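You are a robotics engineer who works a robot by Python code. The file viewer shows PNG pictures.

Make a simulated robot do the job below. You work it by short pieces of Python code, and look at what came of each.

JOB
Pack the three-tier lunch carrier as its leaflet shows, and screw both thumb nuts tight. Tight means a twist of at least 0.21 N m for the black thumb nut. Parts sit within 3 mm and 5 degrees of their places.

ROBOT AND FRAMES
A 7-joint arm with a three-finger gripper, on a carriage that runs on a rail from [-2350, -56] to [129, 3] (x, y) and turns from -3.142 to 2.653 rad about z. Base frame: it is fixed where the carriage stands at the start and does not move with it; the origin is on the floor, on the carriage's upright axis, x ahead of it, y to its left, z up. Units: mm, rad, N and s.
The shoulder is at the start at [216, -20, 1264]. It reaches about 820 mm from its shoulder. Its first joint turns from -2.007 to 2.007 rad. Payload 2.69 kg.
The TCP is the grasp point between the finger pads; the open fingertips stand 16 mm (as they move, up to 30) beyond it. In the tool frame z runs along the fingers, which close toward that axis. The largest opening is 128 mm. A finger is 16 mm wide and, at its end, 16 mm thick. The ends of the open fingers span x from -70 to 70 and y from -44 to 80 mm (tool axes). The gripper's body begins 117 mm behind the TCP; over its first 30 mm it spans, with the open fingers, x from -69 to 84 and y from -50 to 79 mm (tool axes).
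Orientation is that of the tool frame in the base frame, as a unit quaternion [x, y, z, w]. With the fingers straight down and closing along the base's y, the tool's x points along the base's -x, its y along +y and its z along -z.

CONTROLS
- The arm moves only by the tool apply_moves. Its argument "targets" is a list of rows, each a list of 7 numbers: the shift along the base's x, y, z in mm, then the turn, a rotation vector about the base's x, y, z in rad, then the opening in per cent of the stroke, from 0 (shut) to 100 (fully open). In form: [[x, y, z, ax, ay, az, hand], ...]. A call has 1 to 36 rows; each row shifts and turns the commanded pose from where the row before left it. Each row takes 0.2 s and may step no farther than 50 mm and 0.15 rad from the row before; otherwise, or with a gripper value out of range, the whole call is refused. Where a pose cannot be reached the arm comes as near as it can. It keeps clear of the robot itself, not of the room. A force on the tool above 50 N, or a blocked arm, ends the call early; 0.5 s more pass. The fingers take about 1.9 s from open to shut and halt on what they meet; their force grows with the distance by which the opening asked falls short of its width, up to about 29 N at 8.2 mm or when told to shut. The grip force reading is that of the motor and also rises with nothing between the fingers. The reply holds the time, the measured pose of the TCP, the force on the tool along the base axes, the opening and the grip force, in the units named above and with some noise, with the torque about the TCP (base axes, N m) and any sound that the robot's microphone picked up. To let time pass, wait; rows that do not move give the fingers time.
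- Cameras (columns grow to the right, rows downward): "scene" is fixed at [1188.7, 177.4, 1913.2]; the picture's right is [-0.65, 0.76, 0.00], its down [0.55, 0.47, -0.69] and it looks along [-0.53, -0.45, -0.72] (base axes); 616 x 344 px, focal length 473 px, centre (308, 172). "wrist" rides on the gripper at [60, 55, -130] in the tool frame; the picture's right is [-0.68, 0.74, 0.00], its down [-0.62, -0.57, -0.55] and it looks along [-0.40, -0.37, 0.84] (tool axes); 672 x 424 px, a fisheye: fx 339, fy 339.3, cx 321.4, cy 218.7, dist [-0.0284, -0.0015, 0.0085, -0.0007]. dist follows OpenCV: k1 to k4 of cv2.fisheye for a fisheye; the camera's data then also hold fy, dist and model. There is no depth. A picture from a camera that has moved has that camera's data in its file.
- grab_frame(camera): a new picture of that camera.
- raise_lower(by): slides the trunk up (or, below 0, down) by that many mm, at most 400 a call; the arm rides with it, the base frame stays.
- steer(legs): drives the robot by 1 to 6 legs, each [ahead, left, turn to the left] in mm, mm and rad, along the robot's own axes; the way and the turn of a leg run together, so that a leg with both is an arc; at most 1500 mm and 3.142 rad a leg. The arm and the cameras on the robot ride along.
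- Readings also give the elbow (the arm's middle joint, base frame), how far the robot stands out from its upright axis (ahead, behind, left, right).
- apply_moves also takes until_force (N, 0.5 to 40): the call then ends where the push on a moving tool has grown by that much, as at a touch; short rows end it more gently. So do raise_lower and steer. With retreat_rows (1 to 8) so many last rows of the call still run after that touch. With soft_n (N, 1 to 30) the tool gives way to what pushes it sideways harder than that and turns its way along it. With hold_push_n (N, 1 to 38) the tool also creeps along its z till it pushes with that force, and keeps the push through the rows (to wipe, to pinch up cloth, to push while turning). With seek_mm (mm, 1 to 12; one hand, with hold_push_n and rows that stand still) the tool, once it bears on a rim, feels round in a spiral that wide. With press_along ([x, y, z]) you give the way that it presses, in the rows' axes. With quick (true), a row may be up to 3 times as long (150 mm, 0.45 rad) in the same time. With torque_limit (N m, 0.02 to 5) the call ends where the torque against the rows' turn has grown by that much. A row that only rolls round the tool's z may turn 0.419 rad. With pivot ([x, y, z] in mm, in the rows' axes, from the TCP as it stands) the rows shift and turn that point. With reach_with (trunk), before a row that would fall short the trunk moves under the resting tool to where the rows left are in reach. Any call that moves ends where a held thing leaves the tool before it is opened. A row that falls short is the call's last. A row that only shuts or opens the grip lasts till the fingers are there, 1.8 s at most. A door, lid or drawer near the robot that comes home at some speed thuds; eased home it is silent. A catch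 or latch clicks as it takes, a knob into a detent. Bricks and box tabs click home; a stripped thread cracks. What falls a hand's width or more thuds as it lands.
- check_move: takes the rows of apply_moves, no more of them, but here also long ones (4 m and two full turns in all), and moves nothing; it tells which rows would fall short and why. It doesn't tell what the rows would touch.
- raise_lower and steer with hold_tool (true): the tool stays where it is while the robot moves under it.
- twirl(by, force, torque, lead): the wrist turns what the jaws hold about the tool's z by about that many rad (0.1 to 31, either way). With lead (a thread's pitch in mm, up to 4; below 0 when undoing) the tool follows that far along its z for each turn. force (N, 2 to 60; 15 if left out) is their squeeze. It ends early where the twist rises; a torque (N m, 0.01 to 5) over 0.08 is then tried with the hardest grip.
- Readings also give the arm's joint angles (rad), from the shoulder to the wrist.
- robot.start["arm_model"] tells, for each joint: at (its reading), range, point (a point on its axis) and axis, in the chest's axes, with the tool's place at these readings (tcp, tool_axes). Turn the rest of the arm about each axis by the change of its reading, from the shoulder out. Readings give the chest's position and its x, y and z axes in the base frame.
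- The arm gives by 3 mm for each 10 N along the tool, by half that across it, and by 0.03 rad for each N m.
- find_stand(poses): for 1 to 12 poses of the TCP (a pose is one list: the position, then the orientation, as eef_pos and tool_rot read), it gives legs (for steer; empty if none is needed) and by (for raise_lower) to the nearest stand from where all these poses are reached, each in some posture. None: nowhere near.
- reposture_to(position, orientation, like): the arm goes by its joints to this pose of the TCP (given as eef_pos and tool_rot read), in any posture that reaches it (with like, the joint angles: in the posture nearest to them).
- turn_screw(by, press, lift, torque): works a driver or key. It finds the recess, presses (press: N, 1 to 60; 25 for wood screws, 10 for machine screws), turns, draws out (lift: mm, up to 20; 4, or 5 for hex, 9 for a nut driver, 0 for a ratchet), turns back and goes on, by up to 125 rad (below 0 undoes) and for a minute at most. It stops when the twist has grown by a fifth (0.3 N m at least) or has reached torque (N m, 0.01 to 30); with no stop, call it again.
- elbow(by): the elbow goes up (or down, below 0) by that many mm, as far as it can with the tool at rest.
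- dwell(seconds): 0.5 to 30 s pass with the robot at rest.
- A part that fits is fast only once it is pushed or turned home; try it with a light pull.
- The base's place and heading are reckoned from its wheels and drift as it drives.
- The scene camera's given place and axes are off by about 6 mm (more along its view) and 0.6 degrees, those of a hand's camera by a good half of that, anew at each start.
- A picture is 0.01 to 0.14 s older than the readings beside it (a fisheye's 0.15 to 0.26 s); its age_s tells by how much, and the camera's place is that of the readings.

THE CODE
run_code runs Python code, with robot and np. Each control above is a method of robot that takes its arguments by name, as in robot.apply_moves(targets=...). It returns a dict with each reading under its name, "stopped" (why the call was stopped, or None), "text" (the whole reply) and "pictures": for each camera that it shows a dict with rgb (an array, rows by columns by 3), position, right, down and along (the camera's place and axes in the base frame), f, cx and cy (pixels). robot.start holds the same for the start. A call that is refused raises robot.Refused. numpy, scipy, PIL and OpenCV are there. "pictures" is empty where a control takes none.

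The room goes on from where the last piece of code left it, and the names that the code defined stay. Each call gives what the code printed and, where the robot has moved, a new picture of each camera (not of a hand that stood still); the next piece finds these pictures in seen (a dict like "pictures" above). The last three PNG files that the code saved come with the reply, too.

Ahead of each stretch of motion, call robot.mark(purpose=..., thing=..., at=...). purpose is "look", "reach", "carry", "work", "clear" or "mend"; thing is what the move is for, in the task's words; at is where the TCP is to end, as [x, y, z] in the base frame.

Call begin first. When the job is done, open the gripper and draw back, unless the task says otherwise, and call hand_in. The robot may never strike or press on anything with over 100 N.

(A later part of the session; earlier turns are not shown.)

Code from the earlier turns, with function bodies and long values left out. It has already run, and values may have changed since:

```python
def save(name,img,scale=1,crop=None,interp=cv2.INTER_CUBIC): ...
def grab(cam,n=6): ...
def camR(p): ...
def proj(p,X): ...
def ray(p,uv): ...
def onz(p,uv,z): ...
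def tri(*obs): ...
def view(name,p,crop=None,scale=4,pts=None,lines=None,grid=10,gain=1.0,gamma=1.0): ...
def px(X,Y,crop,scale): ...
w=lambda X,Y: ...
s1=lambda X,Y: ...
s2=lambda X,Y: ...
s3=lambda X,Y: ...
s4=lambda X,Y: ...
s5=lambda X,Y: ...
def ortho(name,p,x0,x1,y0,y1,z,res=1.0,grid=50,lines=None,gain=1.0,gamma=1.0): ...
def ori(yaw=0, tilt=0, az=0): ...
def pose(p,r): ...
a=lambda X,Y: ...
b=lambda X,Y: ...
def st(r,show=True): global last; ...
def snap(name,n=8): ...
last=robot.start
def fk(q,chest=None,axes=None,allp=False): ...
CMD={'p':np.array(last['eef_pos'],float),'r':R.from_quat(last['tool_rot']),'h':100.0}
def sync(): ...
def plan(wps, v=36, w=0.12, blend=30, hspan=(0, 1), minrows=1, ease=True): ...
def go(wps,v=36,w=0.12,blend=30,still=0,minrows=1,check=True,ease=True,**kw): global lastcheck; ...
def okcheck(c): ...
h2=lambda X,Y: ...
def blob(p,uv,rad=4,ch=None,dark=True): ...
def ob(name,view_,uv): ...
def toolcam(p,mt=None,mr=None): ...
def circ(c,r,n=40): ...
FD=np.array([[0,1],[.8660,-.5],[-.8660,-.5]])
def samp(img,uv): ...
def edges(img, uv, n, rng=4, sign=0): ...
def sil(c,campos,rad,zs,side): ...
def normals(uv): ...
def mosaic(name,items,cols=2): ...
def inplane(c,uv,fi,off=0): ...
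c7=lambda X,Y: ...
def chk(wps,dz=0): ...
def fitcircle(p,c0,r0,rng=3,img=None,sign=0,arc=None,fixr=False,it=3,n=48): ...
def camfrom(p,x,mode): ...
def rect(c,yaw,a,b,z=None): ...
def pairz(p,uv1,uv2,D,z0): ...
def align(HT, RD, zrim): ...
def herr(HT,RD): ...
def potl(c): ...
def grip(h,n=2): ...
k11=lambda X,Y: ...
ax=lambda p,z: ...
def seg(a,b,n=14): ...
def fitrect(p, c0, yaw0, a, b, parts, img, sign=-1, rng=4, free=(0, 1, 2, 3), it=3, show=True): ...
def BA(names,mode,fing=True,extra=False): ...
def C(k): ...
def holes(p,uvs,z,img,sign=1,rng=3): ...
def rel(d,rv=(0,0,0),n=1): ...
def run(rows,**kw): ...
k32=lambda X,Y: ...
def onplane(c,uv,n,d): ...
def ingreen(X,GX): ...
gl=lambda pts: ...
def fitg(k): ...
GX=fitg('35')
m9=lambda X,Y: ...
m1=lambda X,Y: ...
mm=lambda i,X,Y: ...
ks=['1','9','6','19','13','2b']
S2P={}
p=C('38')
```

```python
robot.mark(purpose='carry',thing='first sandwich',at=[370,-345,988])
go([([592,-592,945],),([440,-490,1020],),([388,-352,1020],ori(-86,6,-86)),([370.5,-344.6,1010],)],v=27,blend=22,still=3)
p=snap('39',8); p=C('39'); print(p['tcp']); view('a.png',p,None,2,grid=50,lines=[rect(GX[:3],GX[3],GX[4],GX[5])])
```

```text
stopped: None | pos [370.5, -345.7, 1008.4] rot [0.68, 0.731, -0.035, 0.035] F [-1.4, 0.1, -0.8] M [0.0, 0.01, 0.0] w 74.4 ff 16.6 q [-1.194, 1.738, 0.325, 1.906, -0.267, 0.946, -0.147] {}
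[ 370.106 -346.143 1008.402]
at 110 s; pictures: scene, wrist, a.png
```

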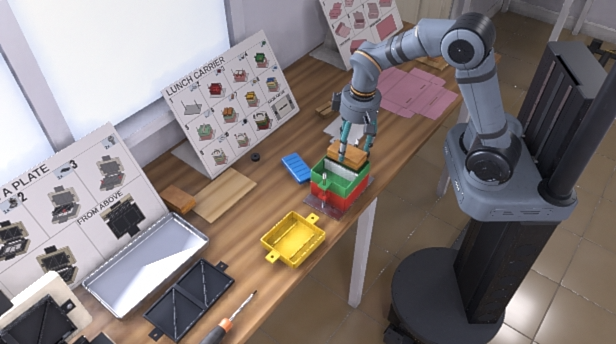

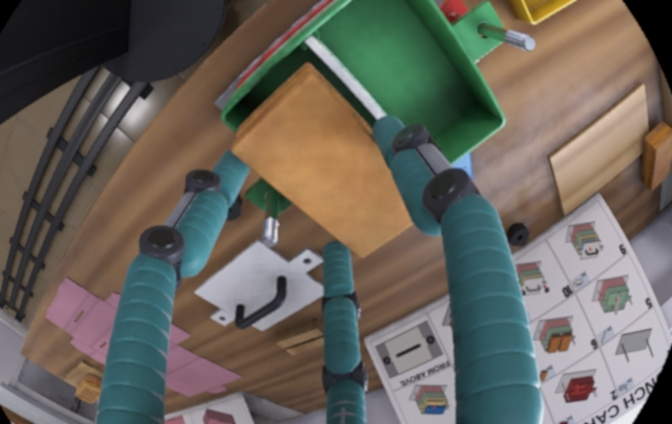

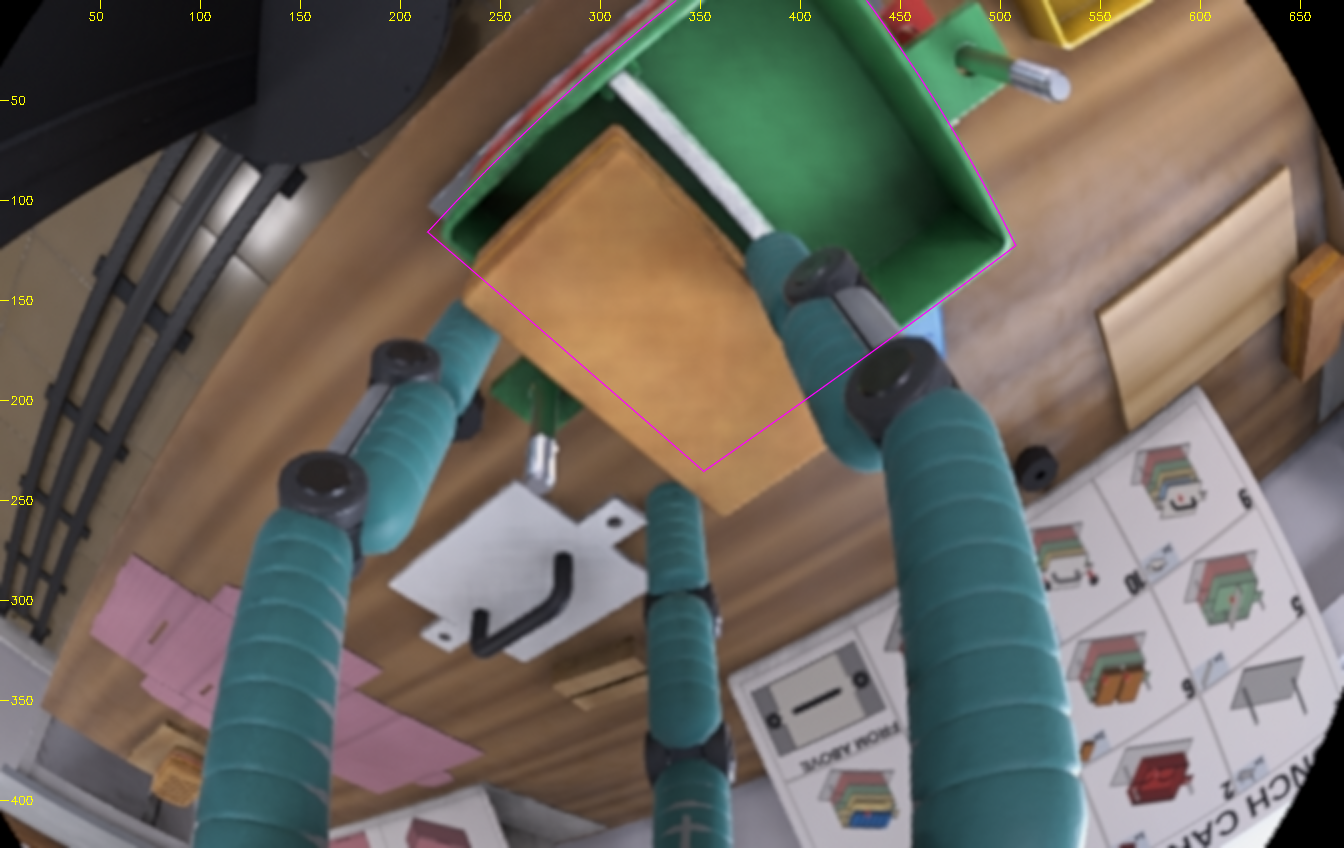

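```python
p=C('39'); g=p['rgb'][...,1]-p['rgb'][...,0]
GX=fitrect(p,[414,-345.5,954],4,131.5,121.6,[(3,25,58),(0,-55,-18),(0,16,25),(2,50,56),(1,-55,0)],g,free=(0,1,3),rng=4)
GX=fitrect(p,[414,-345.5,954],4,131.5,121.6,[(3,25,58),(0,-55,-18),(0,16,25),(2,50,56)],g,free=(0,1,2,3),rng=4)
print(pairz(p,h2(539,485),h2(1058,89),164,997))
p8=C('38'); k8=lambda X,Y:px(X,Y,(150,20),3.6)
SW=onz(p8,[k8(289,461),k8(577,186),k8(762,856)],887.3); print(SW,np.linalg.norm(SW[1]-SW[0]),np.linalg.norm(SW[2]-SW[0]))
SWT=p8['rot'].inv().apply(SW-p8['tcp']); a=ingreen(p['tcp']+p['rot'].apply(SWT),GX); print(a,(a[1]+a[2])/2)
print('divider',ingreen(onz(p,[h2(619,79),h2(765,230)],GX[2]-2),GX))
```

```text
[ 413.866 -344.665  954.       3.238  131.5    121.6  ] res 0.57 0.96
[ 413.988 -346.384  953.295    3.836  131.5    121.6  ] res 0.06 1.0
[[ 332.589 -352.099  996.835]
 [ 496.17  -340.378  996.835]]
[[ 577.374 -554.716  887.3  ]
 [ 628.012 -550.634  887.3  ]
 [ 584.837 -653.365  887.3  ]] 50.80253465394085 98.93029169692906
[[-57.263  48.48   36.576]
 [ -6.462  48.815  36.409]
 [-57.099 -50.45   36.427]] [-31.781  -0.818  36.418]
divider [[ 0.329 55.13  -2.   ]
 [ 1.963 -4.6   -2.   ]]
at 110 s; pictures: none, as the robot has not moved
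```

```python
run(rel([-0.4,0.7,-4])+rel([0,0,-12],n=3)+rel([0,0,-8],n=4),until_force=3)
st(robot.dwell(seconds=0.5)); print(last['mean force'])
p=snap('40',6); p=C('40'); g=p['rgb'][...,1]-p['rgb'][...,0]
GX=fitrect(p,[414,-346,953.5],3.9,131.5,121.6,[(3,32,58),(0,-55,-18),(0,16,30),(2,51,56)],g,free=(0,1,2,3),rng=5)
a=ingreen(p['tcp']+p['rot'].apply(SWT),GX); print(a,(a[1]+a[2])/2)
view('a.png',p,(150,0,570,300),3.2,grid=20,lines=[rect(GX[:3],GX[3],GX[4],GX[5])])
```

```text
stopped: stopped in row 8: the force on the tool changed by as much as was asked; the commanded pose now lies on the row's line, as far along as the tool got | pos [368.1, -342.6, 988.5] rot [0.681, 0.731, -0.034, 0.035] F [0.2, -0.3, 1.2] M [0.08, 0.04, -0.01] w 74.4 ff 16.7 q [-1.208, 1.756, 0.361, 1.943, -0.243, 0.86, -0.124] {}
stopped: None | pos [368.5, -343.1, 988.5] rot [0.68, 0.731, -0.035, 0.035] F [0.0, 1.3, 1.0] M [-0.05, -0.01, 0.02] w 74.4 ff 16.6 q [-1.206, 1.752, 0.363, 1.941, -0.244, 0.864, -0.122] {}
[-0.28, 0.16, 0.6]
[ 414.894 -345.499  953.89     3.722  131.5    121.6  ] res 0.08 1.0
[[-60.024  49.888  16.476]
 [ -9.223  50.333  16.307]
 [-59.648 -49.041  16.297]] [-34.435   0.646  16.302]
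at 113 s; pictures: scene, wrist, a.png
```

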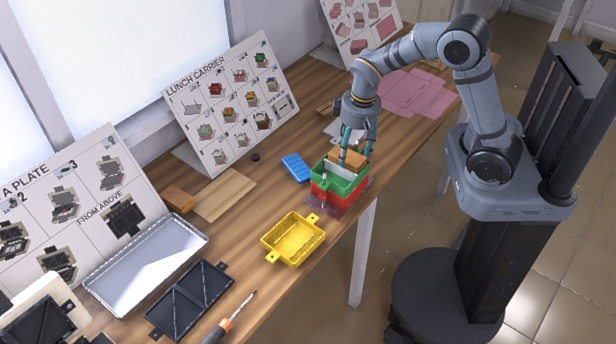

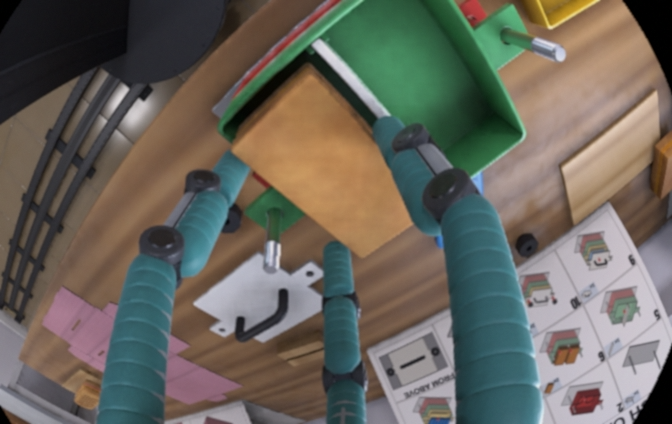

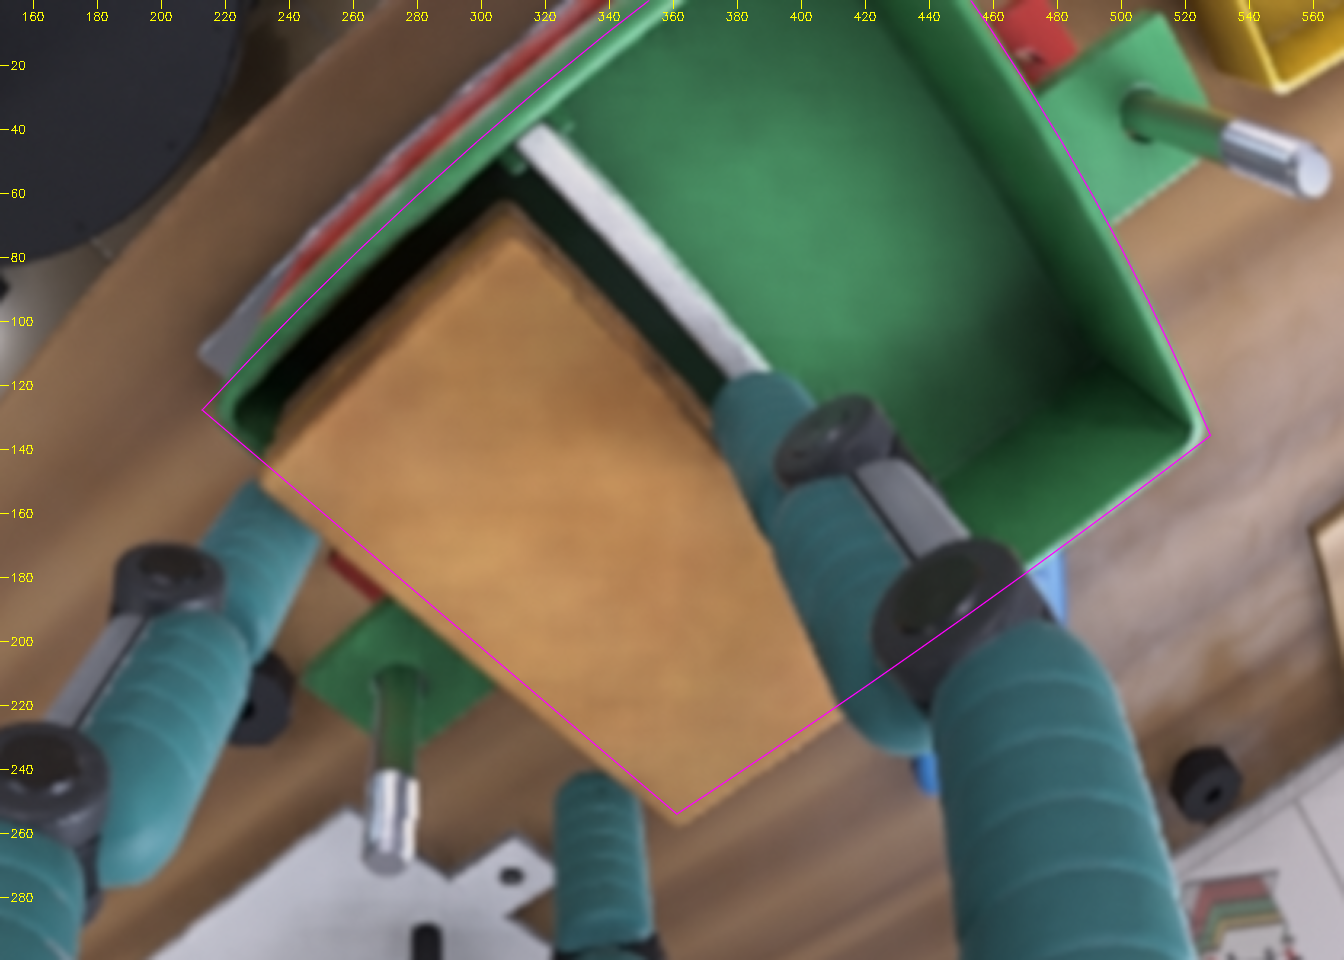

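```python
run(rel([2.2,-0.3,0.6])+rel([0,0,0],n=2))
p=snap('41',4); p=C('41'); g=p['rgb'][...,1]-p['rgb'][...,0]
gp=[(3,32,58),(0,-55,-18),(0,16,30),(2,51,56)]
GX=fitrect(p,[414,-346,953.5],3.9,131.5,121.6,gp,g,free=(0,1,2,3),rng=5)
a=ingreen(p['tcp']+p['rot'].apply(SWT),GX); cc=(a[1]+a[2])/2; print(cc)
assert abs(cc[0]+32)<1.2 and abs(cc[1])<1.5
robot.mark(purpose='clear',thing='first sandwich',at=[371,-344,1030])
grip(64,2)
p=snap('42',6); p=C('42'); g=p['rgb'][...,1]-p['rgb'][...,0]
GX=fitrect(p,[414,-346,953.5],3.9,131.5,121.6,gp+[(2,-52,-18),(3,-55,-20),(2,18,35)],g,free=(0,1,2,3),rng=5)
view('a.png',p,(150,0,570,300),3.2,grid=20,lines=[rect(GX[:3],GX[3],GX[4],GX[5]),rect(gl([-32,0,-10]),GX[3],51,99)])
```

```text
stopped: None | pos [368.9, -345.4, 989.0] rot [0.68, 0.732, -0.036, 0.035] F [-2.6, 0.4, -0.2] M [0.04, 0.1, 0.11] w 74.4 ff 16.9 q [-1.208, 1.749, 0.363, 1.939, -0.248, 0.862, -0.117] {}
[ 415.535 -346.859  953.973    4.009  131.5    121.6  ] res 0.07 1.0
[-33.89    0.697  16.406]
Traceback (most recent call last):
  File "code71", line 7, in <module>
    assert abs(cc[0]+32)<1.2 and abs(cc[1])<1.5
           ^^^^^^^^^^^^^^^^^^^^^^^^^^^^^^^^^^^^
AssertionError
at 114 s; pictures: scene, wrist
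```

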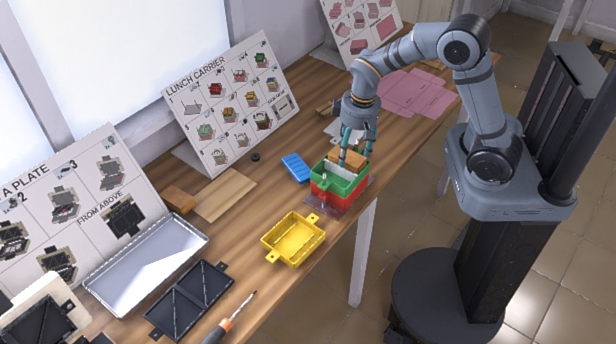

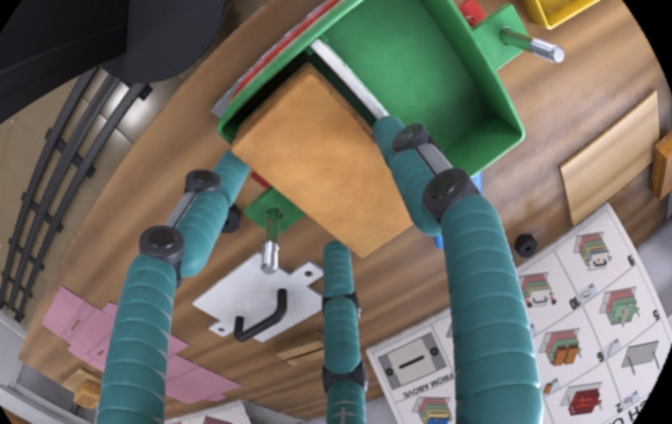

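```python
run(rel([0.2,-0.2,2.2])+rel([0,0,0],n=2))
p=snap('41',4); p=C('41'); g=p['rgb'][...,1]-p['rgb'][...,0]
GX=fitrect(p,[414,-346,953.5],3.9,131.5,121.6,gp,g,free=(0,1,2,3),rng=5)
a=ingreen(p['tcp']+p['rot'].apply(SWT),GX); cc=(a[1]+a[2])/2; print(cc)
assert abs(cc[0]+32)<1.3 and abs(cc[1])<1.5
robot.mark(purpose='clear',thing='first sandwich',at=[371,-344,1030])
grip(64,2)
p=snap('42',6); p=C('42'); g=p['rgb'][...,1]-p['rgb'][...,0]
GX=fitrect(p,[414,-346,953.5],3.9,131.5,121.6,gp+[(2,-52,-18),(3,-55,-20),(2,18,35)],g,free=(0,1,2,3),rng=5)
view('a.png',p,(150,0,570,300),3.2,grid=20,lines=[rect(GX[:3],GX[3],GX[4],GX[5]),rect(gl([-32,0,-10]),GX[3],51,99)])
```

```text
stopped: None | pos [372.3, -345.0, 991.7] rot [0.68, 0.731, -0.035, 0.037] F [0.4, 0.1, -0.1] M [0.01, 0.02, 0.0] w 74.4 ff 17.0 q [-1.206, 1.742, 0.358, 1.934, -0.248, 0.873, -0.117] {}
[ 414.36  -346.987  954.877    3.763  131.5    121.6  ] res 0.07 1.0
[-30.427   0.301  18.515]
Traceback (most recent call last):
  File "code72", line 6, in <module>
    assert abs(cc[0]+32)<1.3 and abs(cc[1])<1.5
           ^^^^^^^^^^^^^^^^^^^^^^^^^^^^^^^^^^^^
AssertionError
at 114 s; pictures: scene, wrist
```

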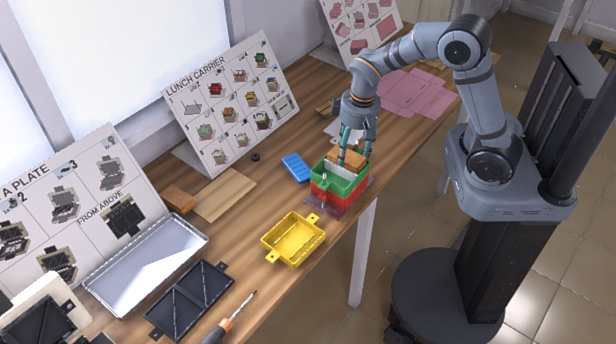

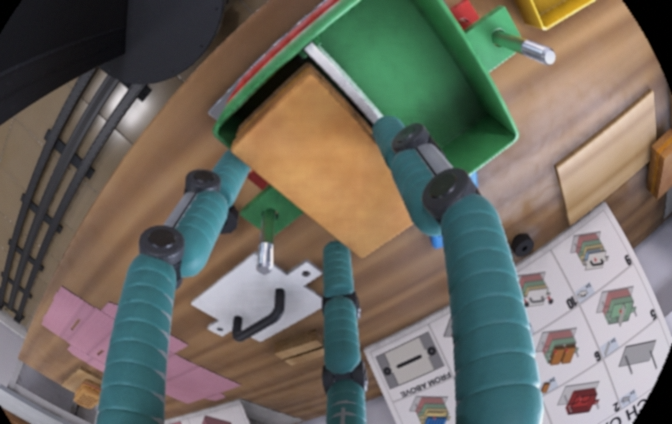

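```python
run(rel([-1.6,-0.1,-0.5])+rel([0,0,0],n=2))
p=snap('41',4); p=C('41'); g=p['rgb'][...,1]-p['rgb'][...,0]
GX=fitrect(p,[414,-346,953.5],3.9,131.5,121.6,gp,g,free=(0,1,2,3),rng=5)
a=ingreen(p['tcp']+p['rot'].apply(SWT),GX); cc=(a[1]+a[2])/2; print(cc)
assert abs(cc[0]+32)<1.5 and abs(cc[1])<1.8
robot.mark(purpose='clear',thing='first sandwich',at=[371,-344,1030])
grip(64,2)
p=snap('42',6); p=C('42'); g=p['rgb'][...,1]-p['rgb'][...,0]
GX=fitrect(p,[414,-346,953.5],3.9,131.5,121.6,gp+[(2,-52,-18),(3,-55,-20),(2,18,35)],g,free=(0,1,2,3),rng=5)
view('a.png',p,(150,0,570,300),3.2,grid=20,lines=[rect(GX[:3],GX[3],GX[4],GX[5]),rect(gl([-32,0,-10]),GX[3],51,99)])
```

```text
stopped: None | pos [370.4, -344.6, 991.5] rot [0.68, 0.731, -0.035, 0.037] F [0.0, 0.2, -1.4] M [0.01, 0.03, 0.0] w 74.4 ff 16.2 q [-1.204, 1.749, 0.356, 1.939, -0.244, 0.871, -0.122] {}
[ 415.576 -345.491  953.571    3.904  131.5    121.6  ] res 0.05 1.0
[-32.931   0.443  19.2  ]
stopped: None | pos [370.9, -345.1, 991.5] rot [0.68, 0.731, -0.035, 0.037] F [0.4, -0.2, -0.3] M [-0.01, -0.01, 0.04] w 82.1 ff 0.1 q [-1.203, 1.745, 0.358, 1.937, -0.246, 0.871, -0.12] {}
[ 416.152 -345.52   953.954    3.903  131.5    121.6  ] res 0.13 1.0
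at 116 s; pictures: scene, wrist, a.png
```

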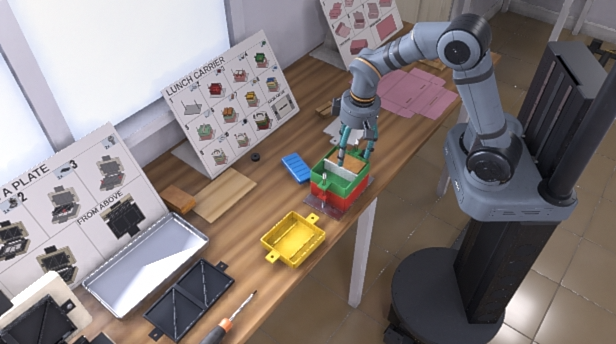

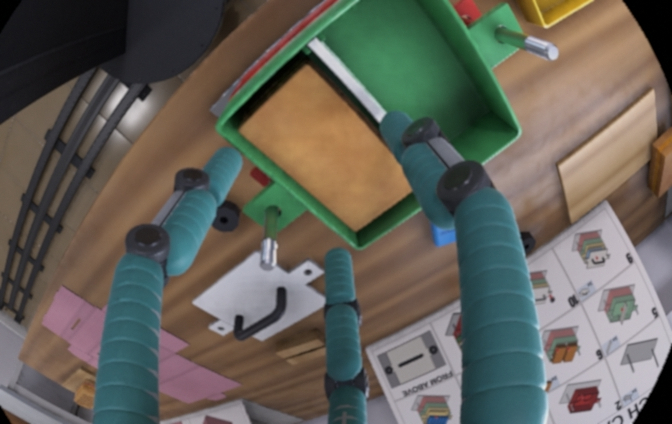

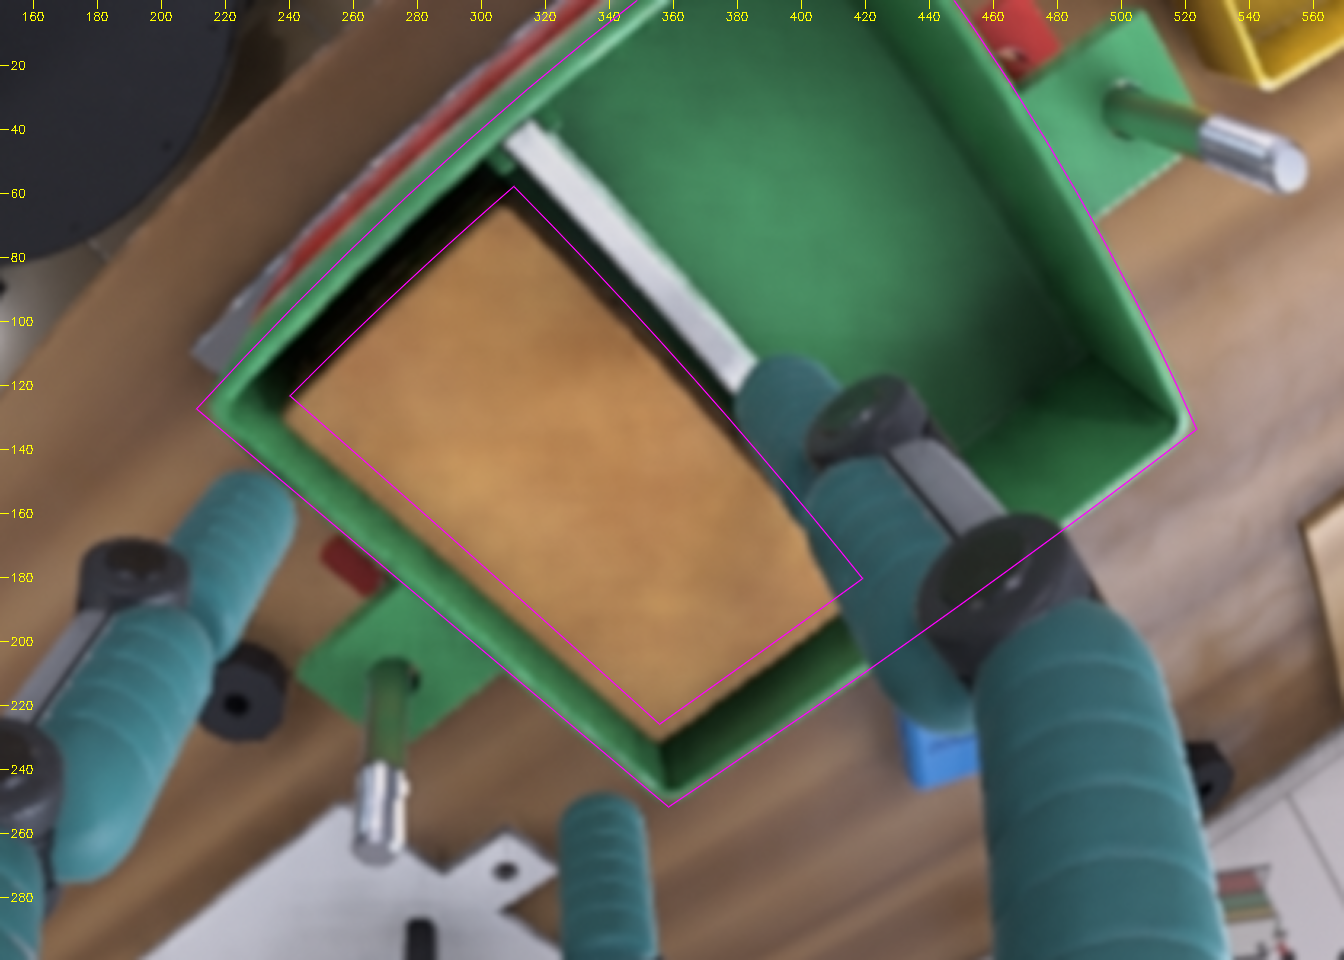

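```python
p=C('42'); o=p['rgb'][...,0]
for z in (-8,-10,-12):
    c0=onz(p,proj(p,gl([-35,-1,-10])),GX[2]+z)[0]
    x=fitrect(p,c0,GX[3],51,99,[(0,5,45),(1,-22,22),(2,-45,45),(3,-22,12)],o,free=(0,1,3,4,5),rng=4,show=False); print(z,ingreen(x[:3],GX),x[3]-GX[3],x[4:])
p8=C('40'); g=p8['rgb'][...,0]-p8['rgb'][...,2]; cw=p8['tcp']+p8['rot'].apply((SWT[1]+SWT[2])/2)
print('divider',ingreen(onz(p,[px(524,133,(150,0),3.2),px(742,368,(150,0),3.2)],GX[2]-2),GX))
for nm,o in {'s1 nl':[('37',h2(478,255)),('38',k8(289,461)),('19',h2(208,62)),('20',h2(133,90))],'board nl':[('37',h2(424,253)),('39',h2(1100,316)),('29',h2(83,402)),('21',(47,181)),('13',h2(1203,411))],'board fl':[('37',h2(648,458)),('39',h2(1130,430)),('13',h2(1077,581))],'board nr':[('39',h2(1286,167)),('29',h2(134,612))],
's2 tnl':[('37',h2(1052,160)),('19',mm(3,131,968)),('13',mm(4,921,1060)),('1',mm(0,213,320))],'s2 bnl':[('37',h2(1002,128)),('19',mm(3,214,901)),('13',mm(4,893,995)),('1',mm(0,190,275))],'s2 tnr':[('37',h2(1161,86)),('19',mm(3,176,1162)),('13',mm(4,976,1079)),('1',mm(0,337,311))],'s2 tfl':[('37',h2(1109,361)),('13',mm(4,708,1238)),('1',mm(0,153,518)),('9',mm(1,620,641))],'s2 tfr':[('37',h2(1196,295)),('13',mm(4,778,1244)),('1',mm(0,271,507)),('9',mm(1,724,608))],'tray':[('37',h2(1176,106)),('19',mm(3,172,1150)),('1',mm(0,343,338))],'nb leaf back':[('37',h2(1203,436)),('1',mm(0,204,678)),('6',mm(2,1172,648))]}.items(): print(nm,*tri(*[(C(k),uv) for k,uv in o]))
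print('board right edge',onz(C('37'),[h2(988,0),h2(1032,95),h2(1025,205),h2(915,275)],860))
print('nb side panel foot',onz(C('37'),[h2(1189,305),h2(1203,436)],850))
```

```text
-8 [-34.704  -1.505  -8.   ] 0.4936335560381462 [ 51.8   100.477]
-10 [-35.242  -2.428 -10.   ] 0.5054896340129007 [ 52.429 101.662]
-12 [-35.774  -3.361 -12.   ] 0.5090061007268281 [ 53.037 102.872]
divider [[ 1.012 55.821 -2.   ]
 [ 1.442  4.253 -2.   ]]
s1 nl [ 577.214 -555.343  886.363] [0.68, 0.5, 0.57, 0.4]
board nl [ 553.861 -548.485  855.589] [0.66, 1.05, 1.74, 1.67, 0.34]
board fl [ 557.582 -659.232  856.553] [0.87, 0.69, 0.26]
board nr [ 737.67  -540.989  857.703] [0.01, 0.01]
s2 tnl [ 726.152 -626.374  888.726] [0.6, 1.97, 0.4, 2.4]
s2 bnl [ 724.9   -622.075  864.416] [0.56, 1.54, 0.23, 1.14]
s2 tnr [ 774.784 -622.926  891.806] [0.82, 1.78, 0.76, 3.14]
s2 tfl [ 729.638 -724.441  878.032] [1.02, 0.44, 0.58, 0.8]
s2 tfr [ 779.103 -720.249  881.15 ] [0.63, 0.65, 0.53, 1.53]
tray [ 789.764 -640.803  878.845] [0.84, 0.31, 0.7]
nb leaf back [ 800.155 -860.837  849.547] [1.03, 0.79, 0.8]
board right edge [[ 743.726 -584.735  860.   ]
 [ 743.515 -620.123  860.   ]
 [ 724.02  -654.433  860.   ]
 [ 675.107 -653.861  860.   ]]
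nb side panel foot [[ 798.636 -758.393  850.   ]
 [ 801.005 -860.399  850.   ]]
at 116 s; pictures: none, as the robot has not moved
```

```python
sync()
robot.mark(purpose='reach',thing='second sandwich',at=[738,-672,916])
RS=ori(-137,42,-47)
wps=[([372,-346,1042],None,62),([480,-470,1035],ori(-105,18,-55),40),([690,-620,965],RS,15),([738.4,-672,932],)]
go(wps,v=30,w=0.12,blend=18,still=3)
p=snap('43',8); p=C('43'); print(p['tcp'])
S2R=np.array([[726,-626.3,889],[776,-622.7,890],[779.5,-720.5,880],[729.5,-724.3,878.5]])
def tips(p,w,zt=21): return p['tcp']+p['rot'].apply(np.c_[FD*(w/2+8),[zt]*3])
print(tips(p,p['w']))
view('a.png',p,None,2,grid=50,lines=[seg(S2R[i],S2R[(i+1)%4]) for i in range(4)]+[circ([*t[:2],884],2) for t in tips(p,p['w'])[1:]])
```

```text
stopped: None | pos [734.6, -672.2, 930.2] rot [0.869, 0.34, 0.132, 0.334] F [-0.5, 0.0, -0.4] M [-0.02, -0.01, -0.02] w 20.4 ff 0.1 q [-0.414, 0.508, 1.3, 0.586, 0.021, 0.616, 1.161] {}
[ 734.812 -672.688  930.5  ]
[[ 753.576 -692.907  927.124]
 [ 751.393 -667.308  908.858]
 [ 728.281 -688.743  908.779]]
at 121 s; pictures: scene, wrist, a.png
```

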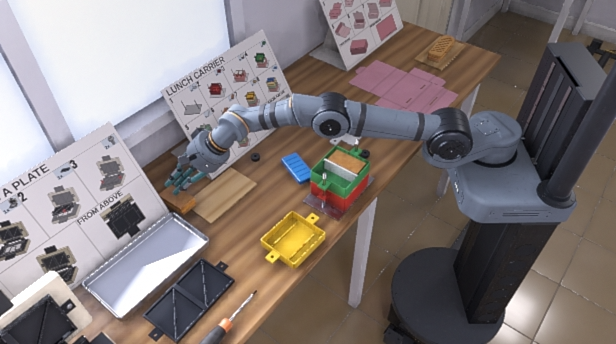

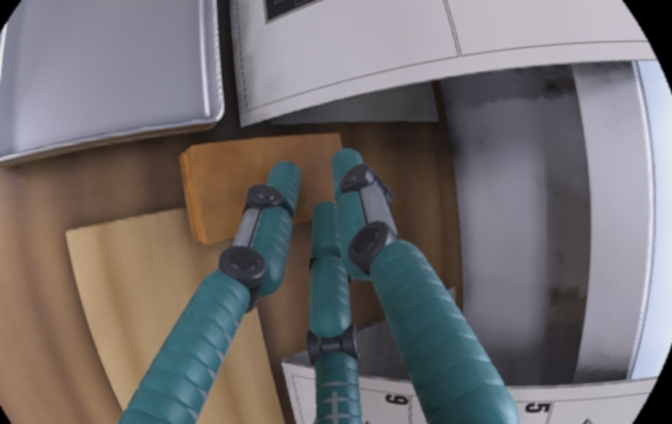

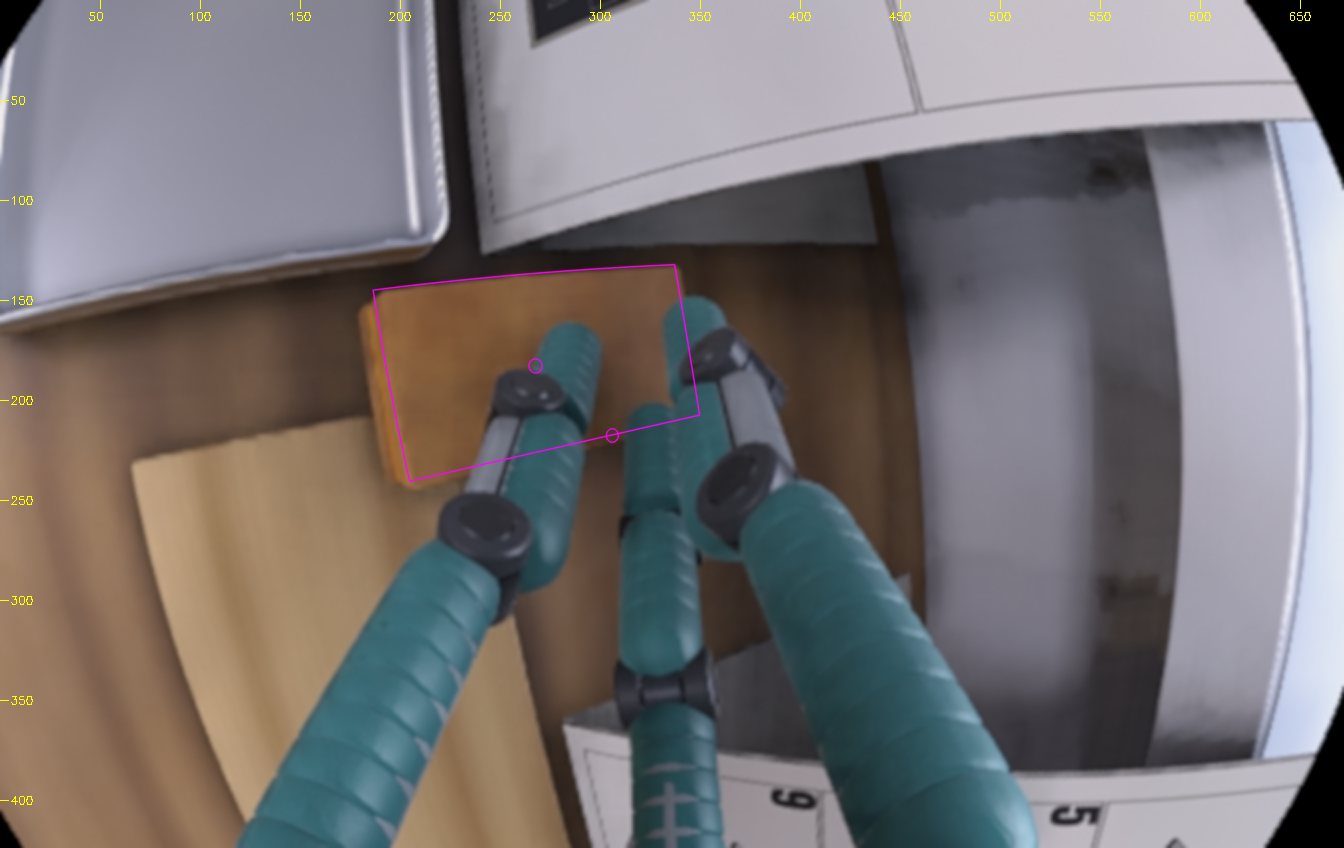

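```python
robot.mark(purpose='work',thing='second sandwich',at=[600,-575,917])
c0=CMD['p'].copy(); RS=ori(-141,42,-47)
go([(c0+[8,2,-9],RS),(c0+[8,2,-22],)],v=3,blend=3,ease=False,until_force=2.5)
print(last['text'])
run(rel([-24,18,1.5],n=8),hold_push_n=3,press_along=[0,0,-1]); print(last['text'])
p=snap('44',6); p=C('44'); print(tips(p,p['w']))
view('a.png',p,None,2,grid=50,lines=[seg(S2R[i],S2R[(i+1)%4]) for i in range(4)]+[seg([553.5,-548,857],[742,-541,857]),seg([742,-541,857],[745,-655,857])])
```

```text
stopped: stopped in row 8: the force on the tool changed by as much as was asked; the commanded pose now lies on the row's line, as far along as the tool got | pos [745.2, -669.2, 916.7] rot [0.88, 0.31, 0.143, 0.33] F [0.5, -0.1, 1.2] M [-0.03, -0.01, -0.06] w 20.4 ff 0.0 q [-0.387, 0.454, 1.347, 0.538, -0.014, 0.613, 1.281] {}
time_s: 122.9
eef_pos: [745.2, -669.2, 916.7]
tool_rot: [0.88, 0.31, 0.143, 0.33]
contact_force: [0.5, -0.1, 1.2]
moment: [-0.03, -0.01, -0.06]
gripper_width: 20.4
finger_force: 0.0
joint angles: [-0.387, 0.454, 1.347, 0.538, -0.014, 0.613, 1.281]
elbow: [477.7, -344.9, 1164.7]
joints allow a turn about the tool's z of: [1.745, -4.538]
trunk travel left (down, up): [-751.0, 239.0]
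robot x, y, heading: [126.7, 5.0, -0.86]
stands out: [951.0, 1795.0, 242.0, 2158.0]
chest position: [126.8, 2.1, 1134.7]
chest axes: [[0.6509, -0.7591, 0.0002], [0.7591, 0.6509, -0.0001], [-0.0001, 0.0002, 1.0]]
stopped in row 8: the force on the tool changed by as much as was asked; the commanded pose now lies on the row's line, as far along as the tool got
stopped: None | pos [720.5, -652.4, 918.5] rot [0.88, 0.311, 0.143, 0.33] F [0.5, -0.2, 2.4] M [0.0, 0.01, 0.01] w 20.4 ff 0.0 q [-0.606, 0.747, 1.257, 0.737, 0.162, 0.503, 1.114] {}
time_s: 125.0
eef_pos: [720.5, -652.4, 918.5]
tool_rot: [0.88, 0.311, 0.143, 0.33]
contact_force: [0.5, -0.2, 2.4]
moment: [0.0, 0.01, 0.01]
gripper_width: 20.4
finger_force: 0.0
joint angles: [-0.606, 0.747, 1.257, 0.737, 0.162, 0.503, 1.114]
elbow: [469.5, -321.7, 1186.9]
joints allow a turn about the tool's z of: [1.92, -4.887]
trunk travel left (down, up): [-751.0, 239.0]
robot x, y, heading: [126.7, 5.0, -0.86]
stands out: [922.0, 1795.0, 242.0, 2158.0]
chest position: [126.6, 2.1, 1134.8]
chest axes: [[0.6509, -0.7591, 0.0003], [0.7591, 0.6509, 0.0], [-0.0002, 0.0002, 1.0]]
[[ 738.912 -672.738  915.819]
 [ 738.674 -646.556  898.264]
 [ 714.512 -666.747  896.78 ]]
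at 125 s; pictures: scene, wrist, a.png
```

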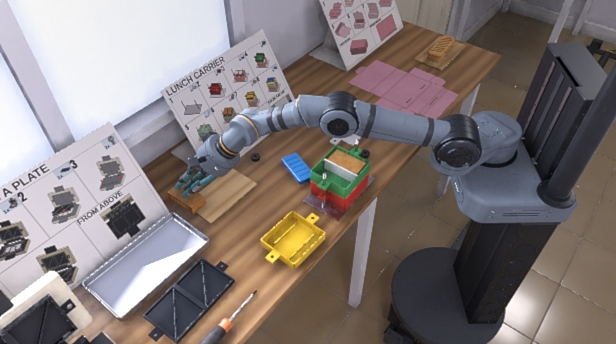

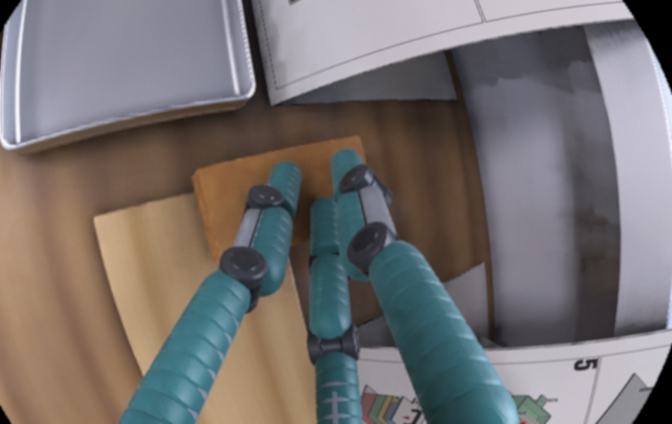

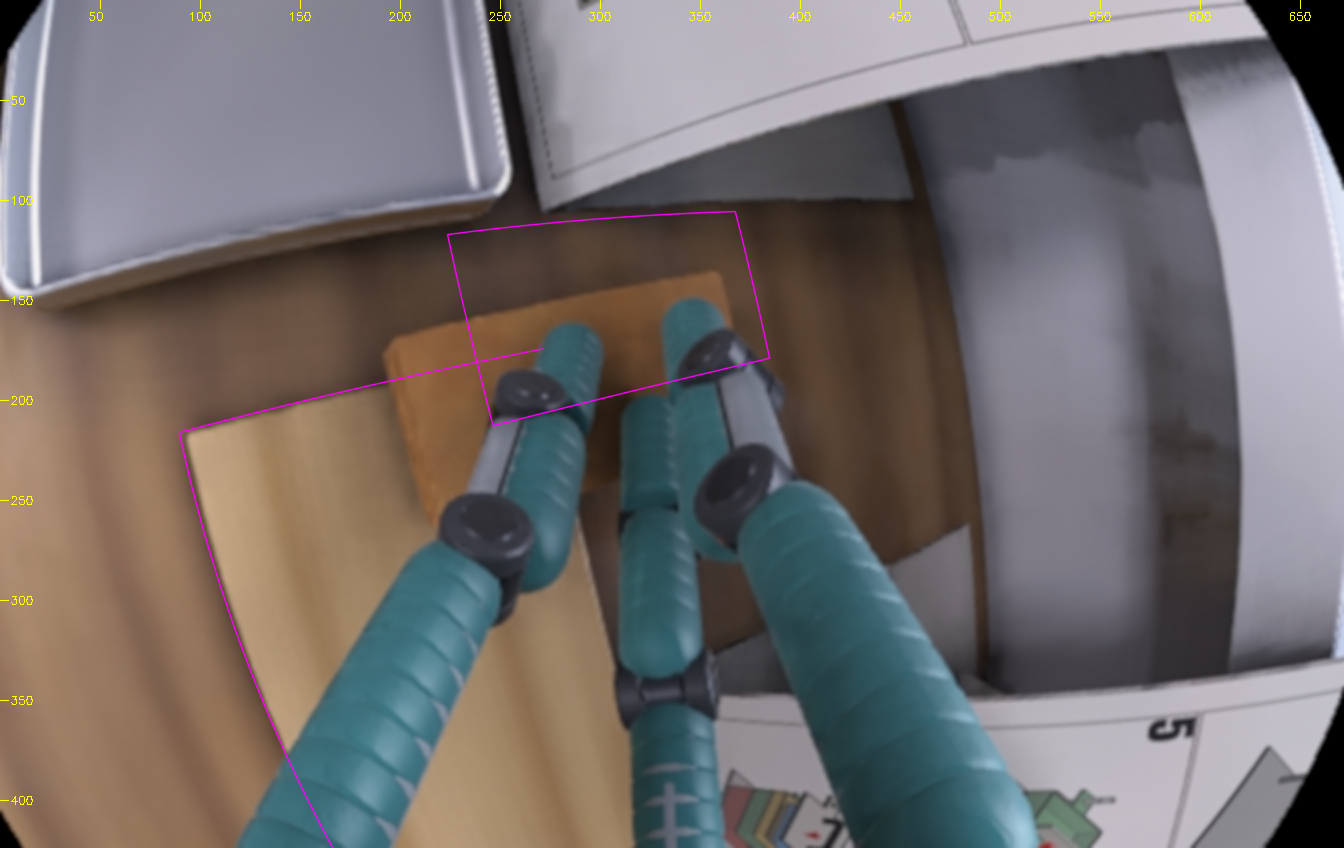

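```python
rv=(ori(-137,24,-47)*ori(-141,42,-47).inv()).as_rotvec()
rows=rel([-54,54,0.5],rv*10/21,n=10)+rel([-13,8,0],rv*2/21,n=2)+rel([-59,14,0],rv*9/21,n=9)
print(robot.check_move(targets=rows)['text'])
run(rows,hold_push_n=3,press_along=[0,0,-1],pivot=[6,-4,-21]); sync(); print(last['text'])
p=snap('45',6); p=C('45'); print(tips(p,p['w']))
view('a.png',p,None,2,grid=50,lines=[rect([603,-580,887],4,52,100),seg([553.5,-548,857],[742,-541,857]),seg([742,-541,857],[745,-655,857])])
```

```text
every row is in reach
stopped: None | pos [599.0, -580.1, 919.6] rot [0.912, 0.354, 0.077, 0.193] F [0.1, 0.5, 2.6] M [0.02, -0.03, -0.03] w 20.4 ff 0.1 q [-0.716, 0.988, 0.974, 1.14, 0.021, 0.742, 0.925] {}
time_s: 129.6
eef_pos: [599.0, -580.1, 919.6]
tool_rot: [0.912, 0.354, 0.077, 0.193]
contact_force: [0.1, 0.5, 2.6]
moment: [0.02, -0.03, -0.03]
gripper_width: 20.4
finger_force: 0.1
joint angles: [-0.716, 0.988, 0.974, 1.14, 0.021, 0.742, 0.925]
elbow: [427.9, -298.8, 1266.7]
joints allow a turn about the tool's z of: [2.094, -4.014]
trunk travel left (down, up): [-751.0, 239.0]
robot x, y, heading: [126.7, 5.0, -0.86]
stands out: [785.0, 1795.0, 242.0, 2158.0]
chest position: [126.5, 2.0, 1134.8]
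chest axes: [[0.651, -0.7591, 0.0003], [0.7591, 0.651, 0.0002], [-0.0003, 0.0001, 1.0]]
[[ 616.55  -598.082  908.197]
 [ 611.32  -569.019  897.164]
 [ 588.101 -590.339  897.044]]
at 130 s; pictures: scene, wrist, a.png
```

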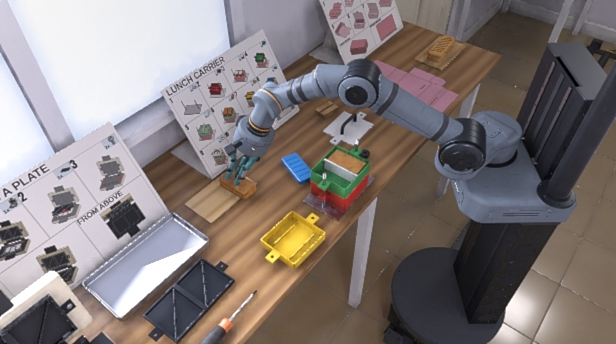

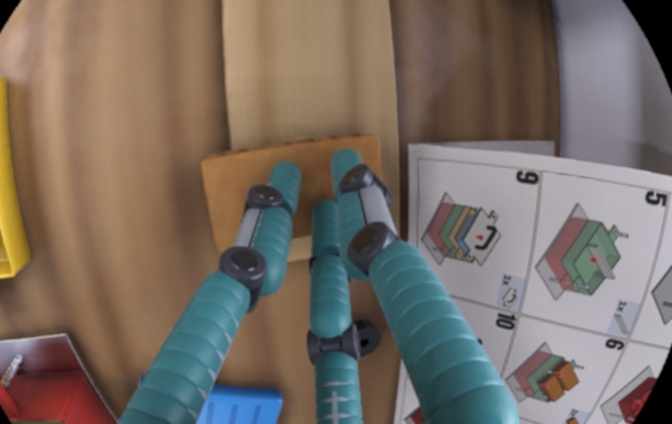

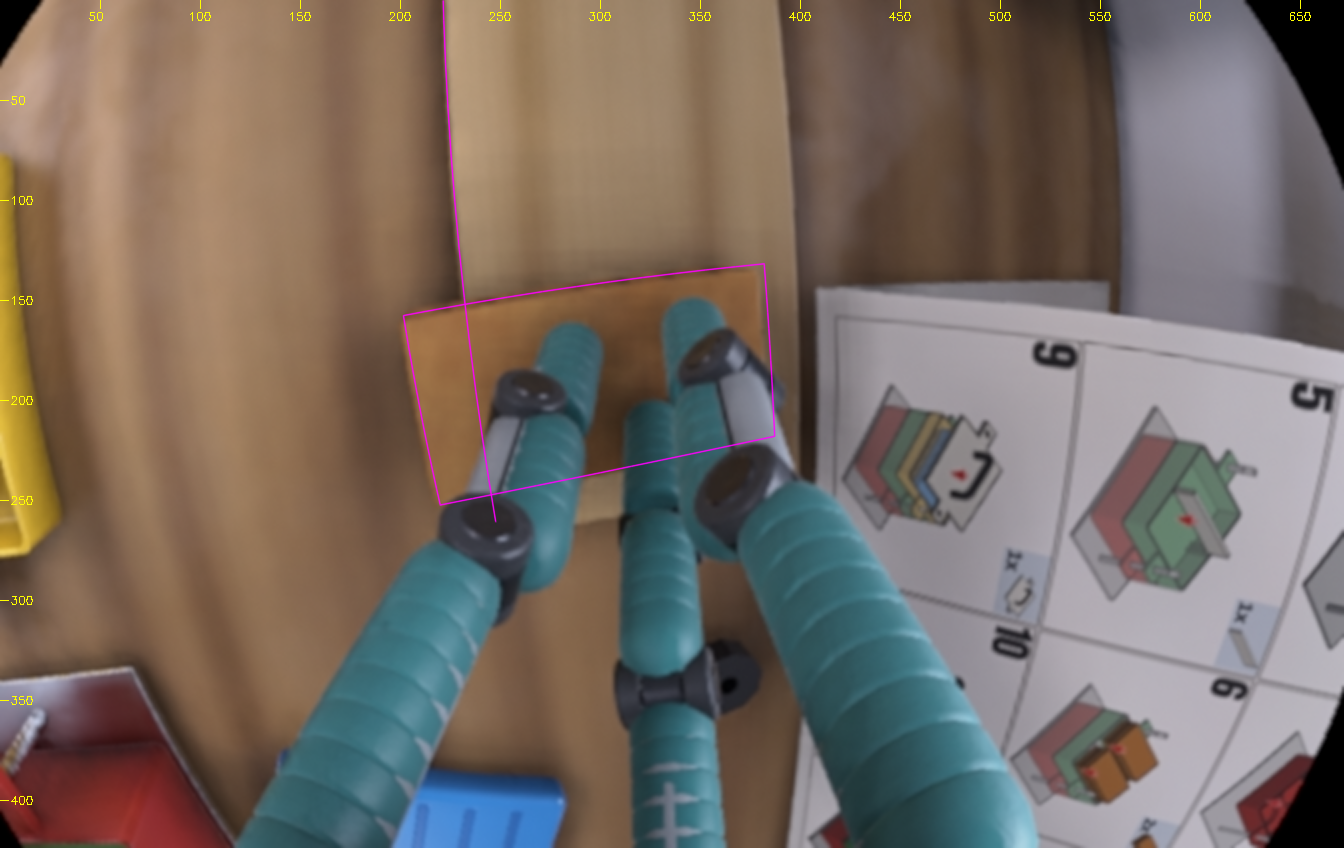

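```python
robot.mark(purpose='reach',thing='second sandwich',at=[614,-575,907])
sync()
go([([600,-579,932],None,15),([614.3,-574.5,931],ori(-146,5,-86),69)],v=10,w=0.07,blend=4,still=4)
p=snap('46',8); p=C('46'); print(p['tcp'])
o=p['rgb'][...,0]/(p['rgb'][...,2]+10)*60
x=fitrect(p,[603,-578.5,887],4,52,100,[(1,-22,22),(2,-45,-15),(2,15,45),(3,-22,0)],o,free=(0,1,3,5),rng=4)
view('a.png',p,None,2,grid=50,lines=[rect(x[:3],x[3],52,100)])
```

```text
stopped: None | pos [614.8, -574.7, 928.6] rot [0.954, 0.297, -0.008, 0.044] F [-0.2, -0.4, 0.2] M [0.0, 0.0, -0.02] w 88.0 ff 0.1 q [-0.084, 0.093, 1.25, 0.398, -0.569, 1.703, 1.154] {}
[ 615.451 -575.3    928.879]
[ 602.644 -579.049  887.       4.165   52.      99.532] res 0.24 0.98
at 132 s; pictures: scene, wrist, a.png
```

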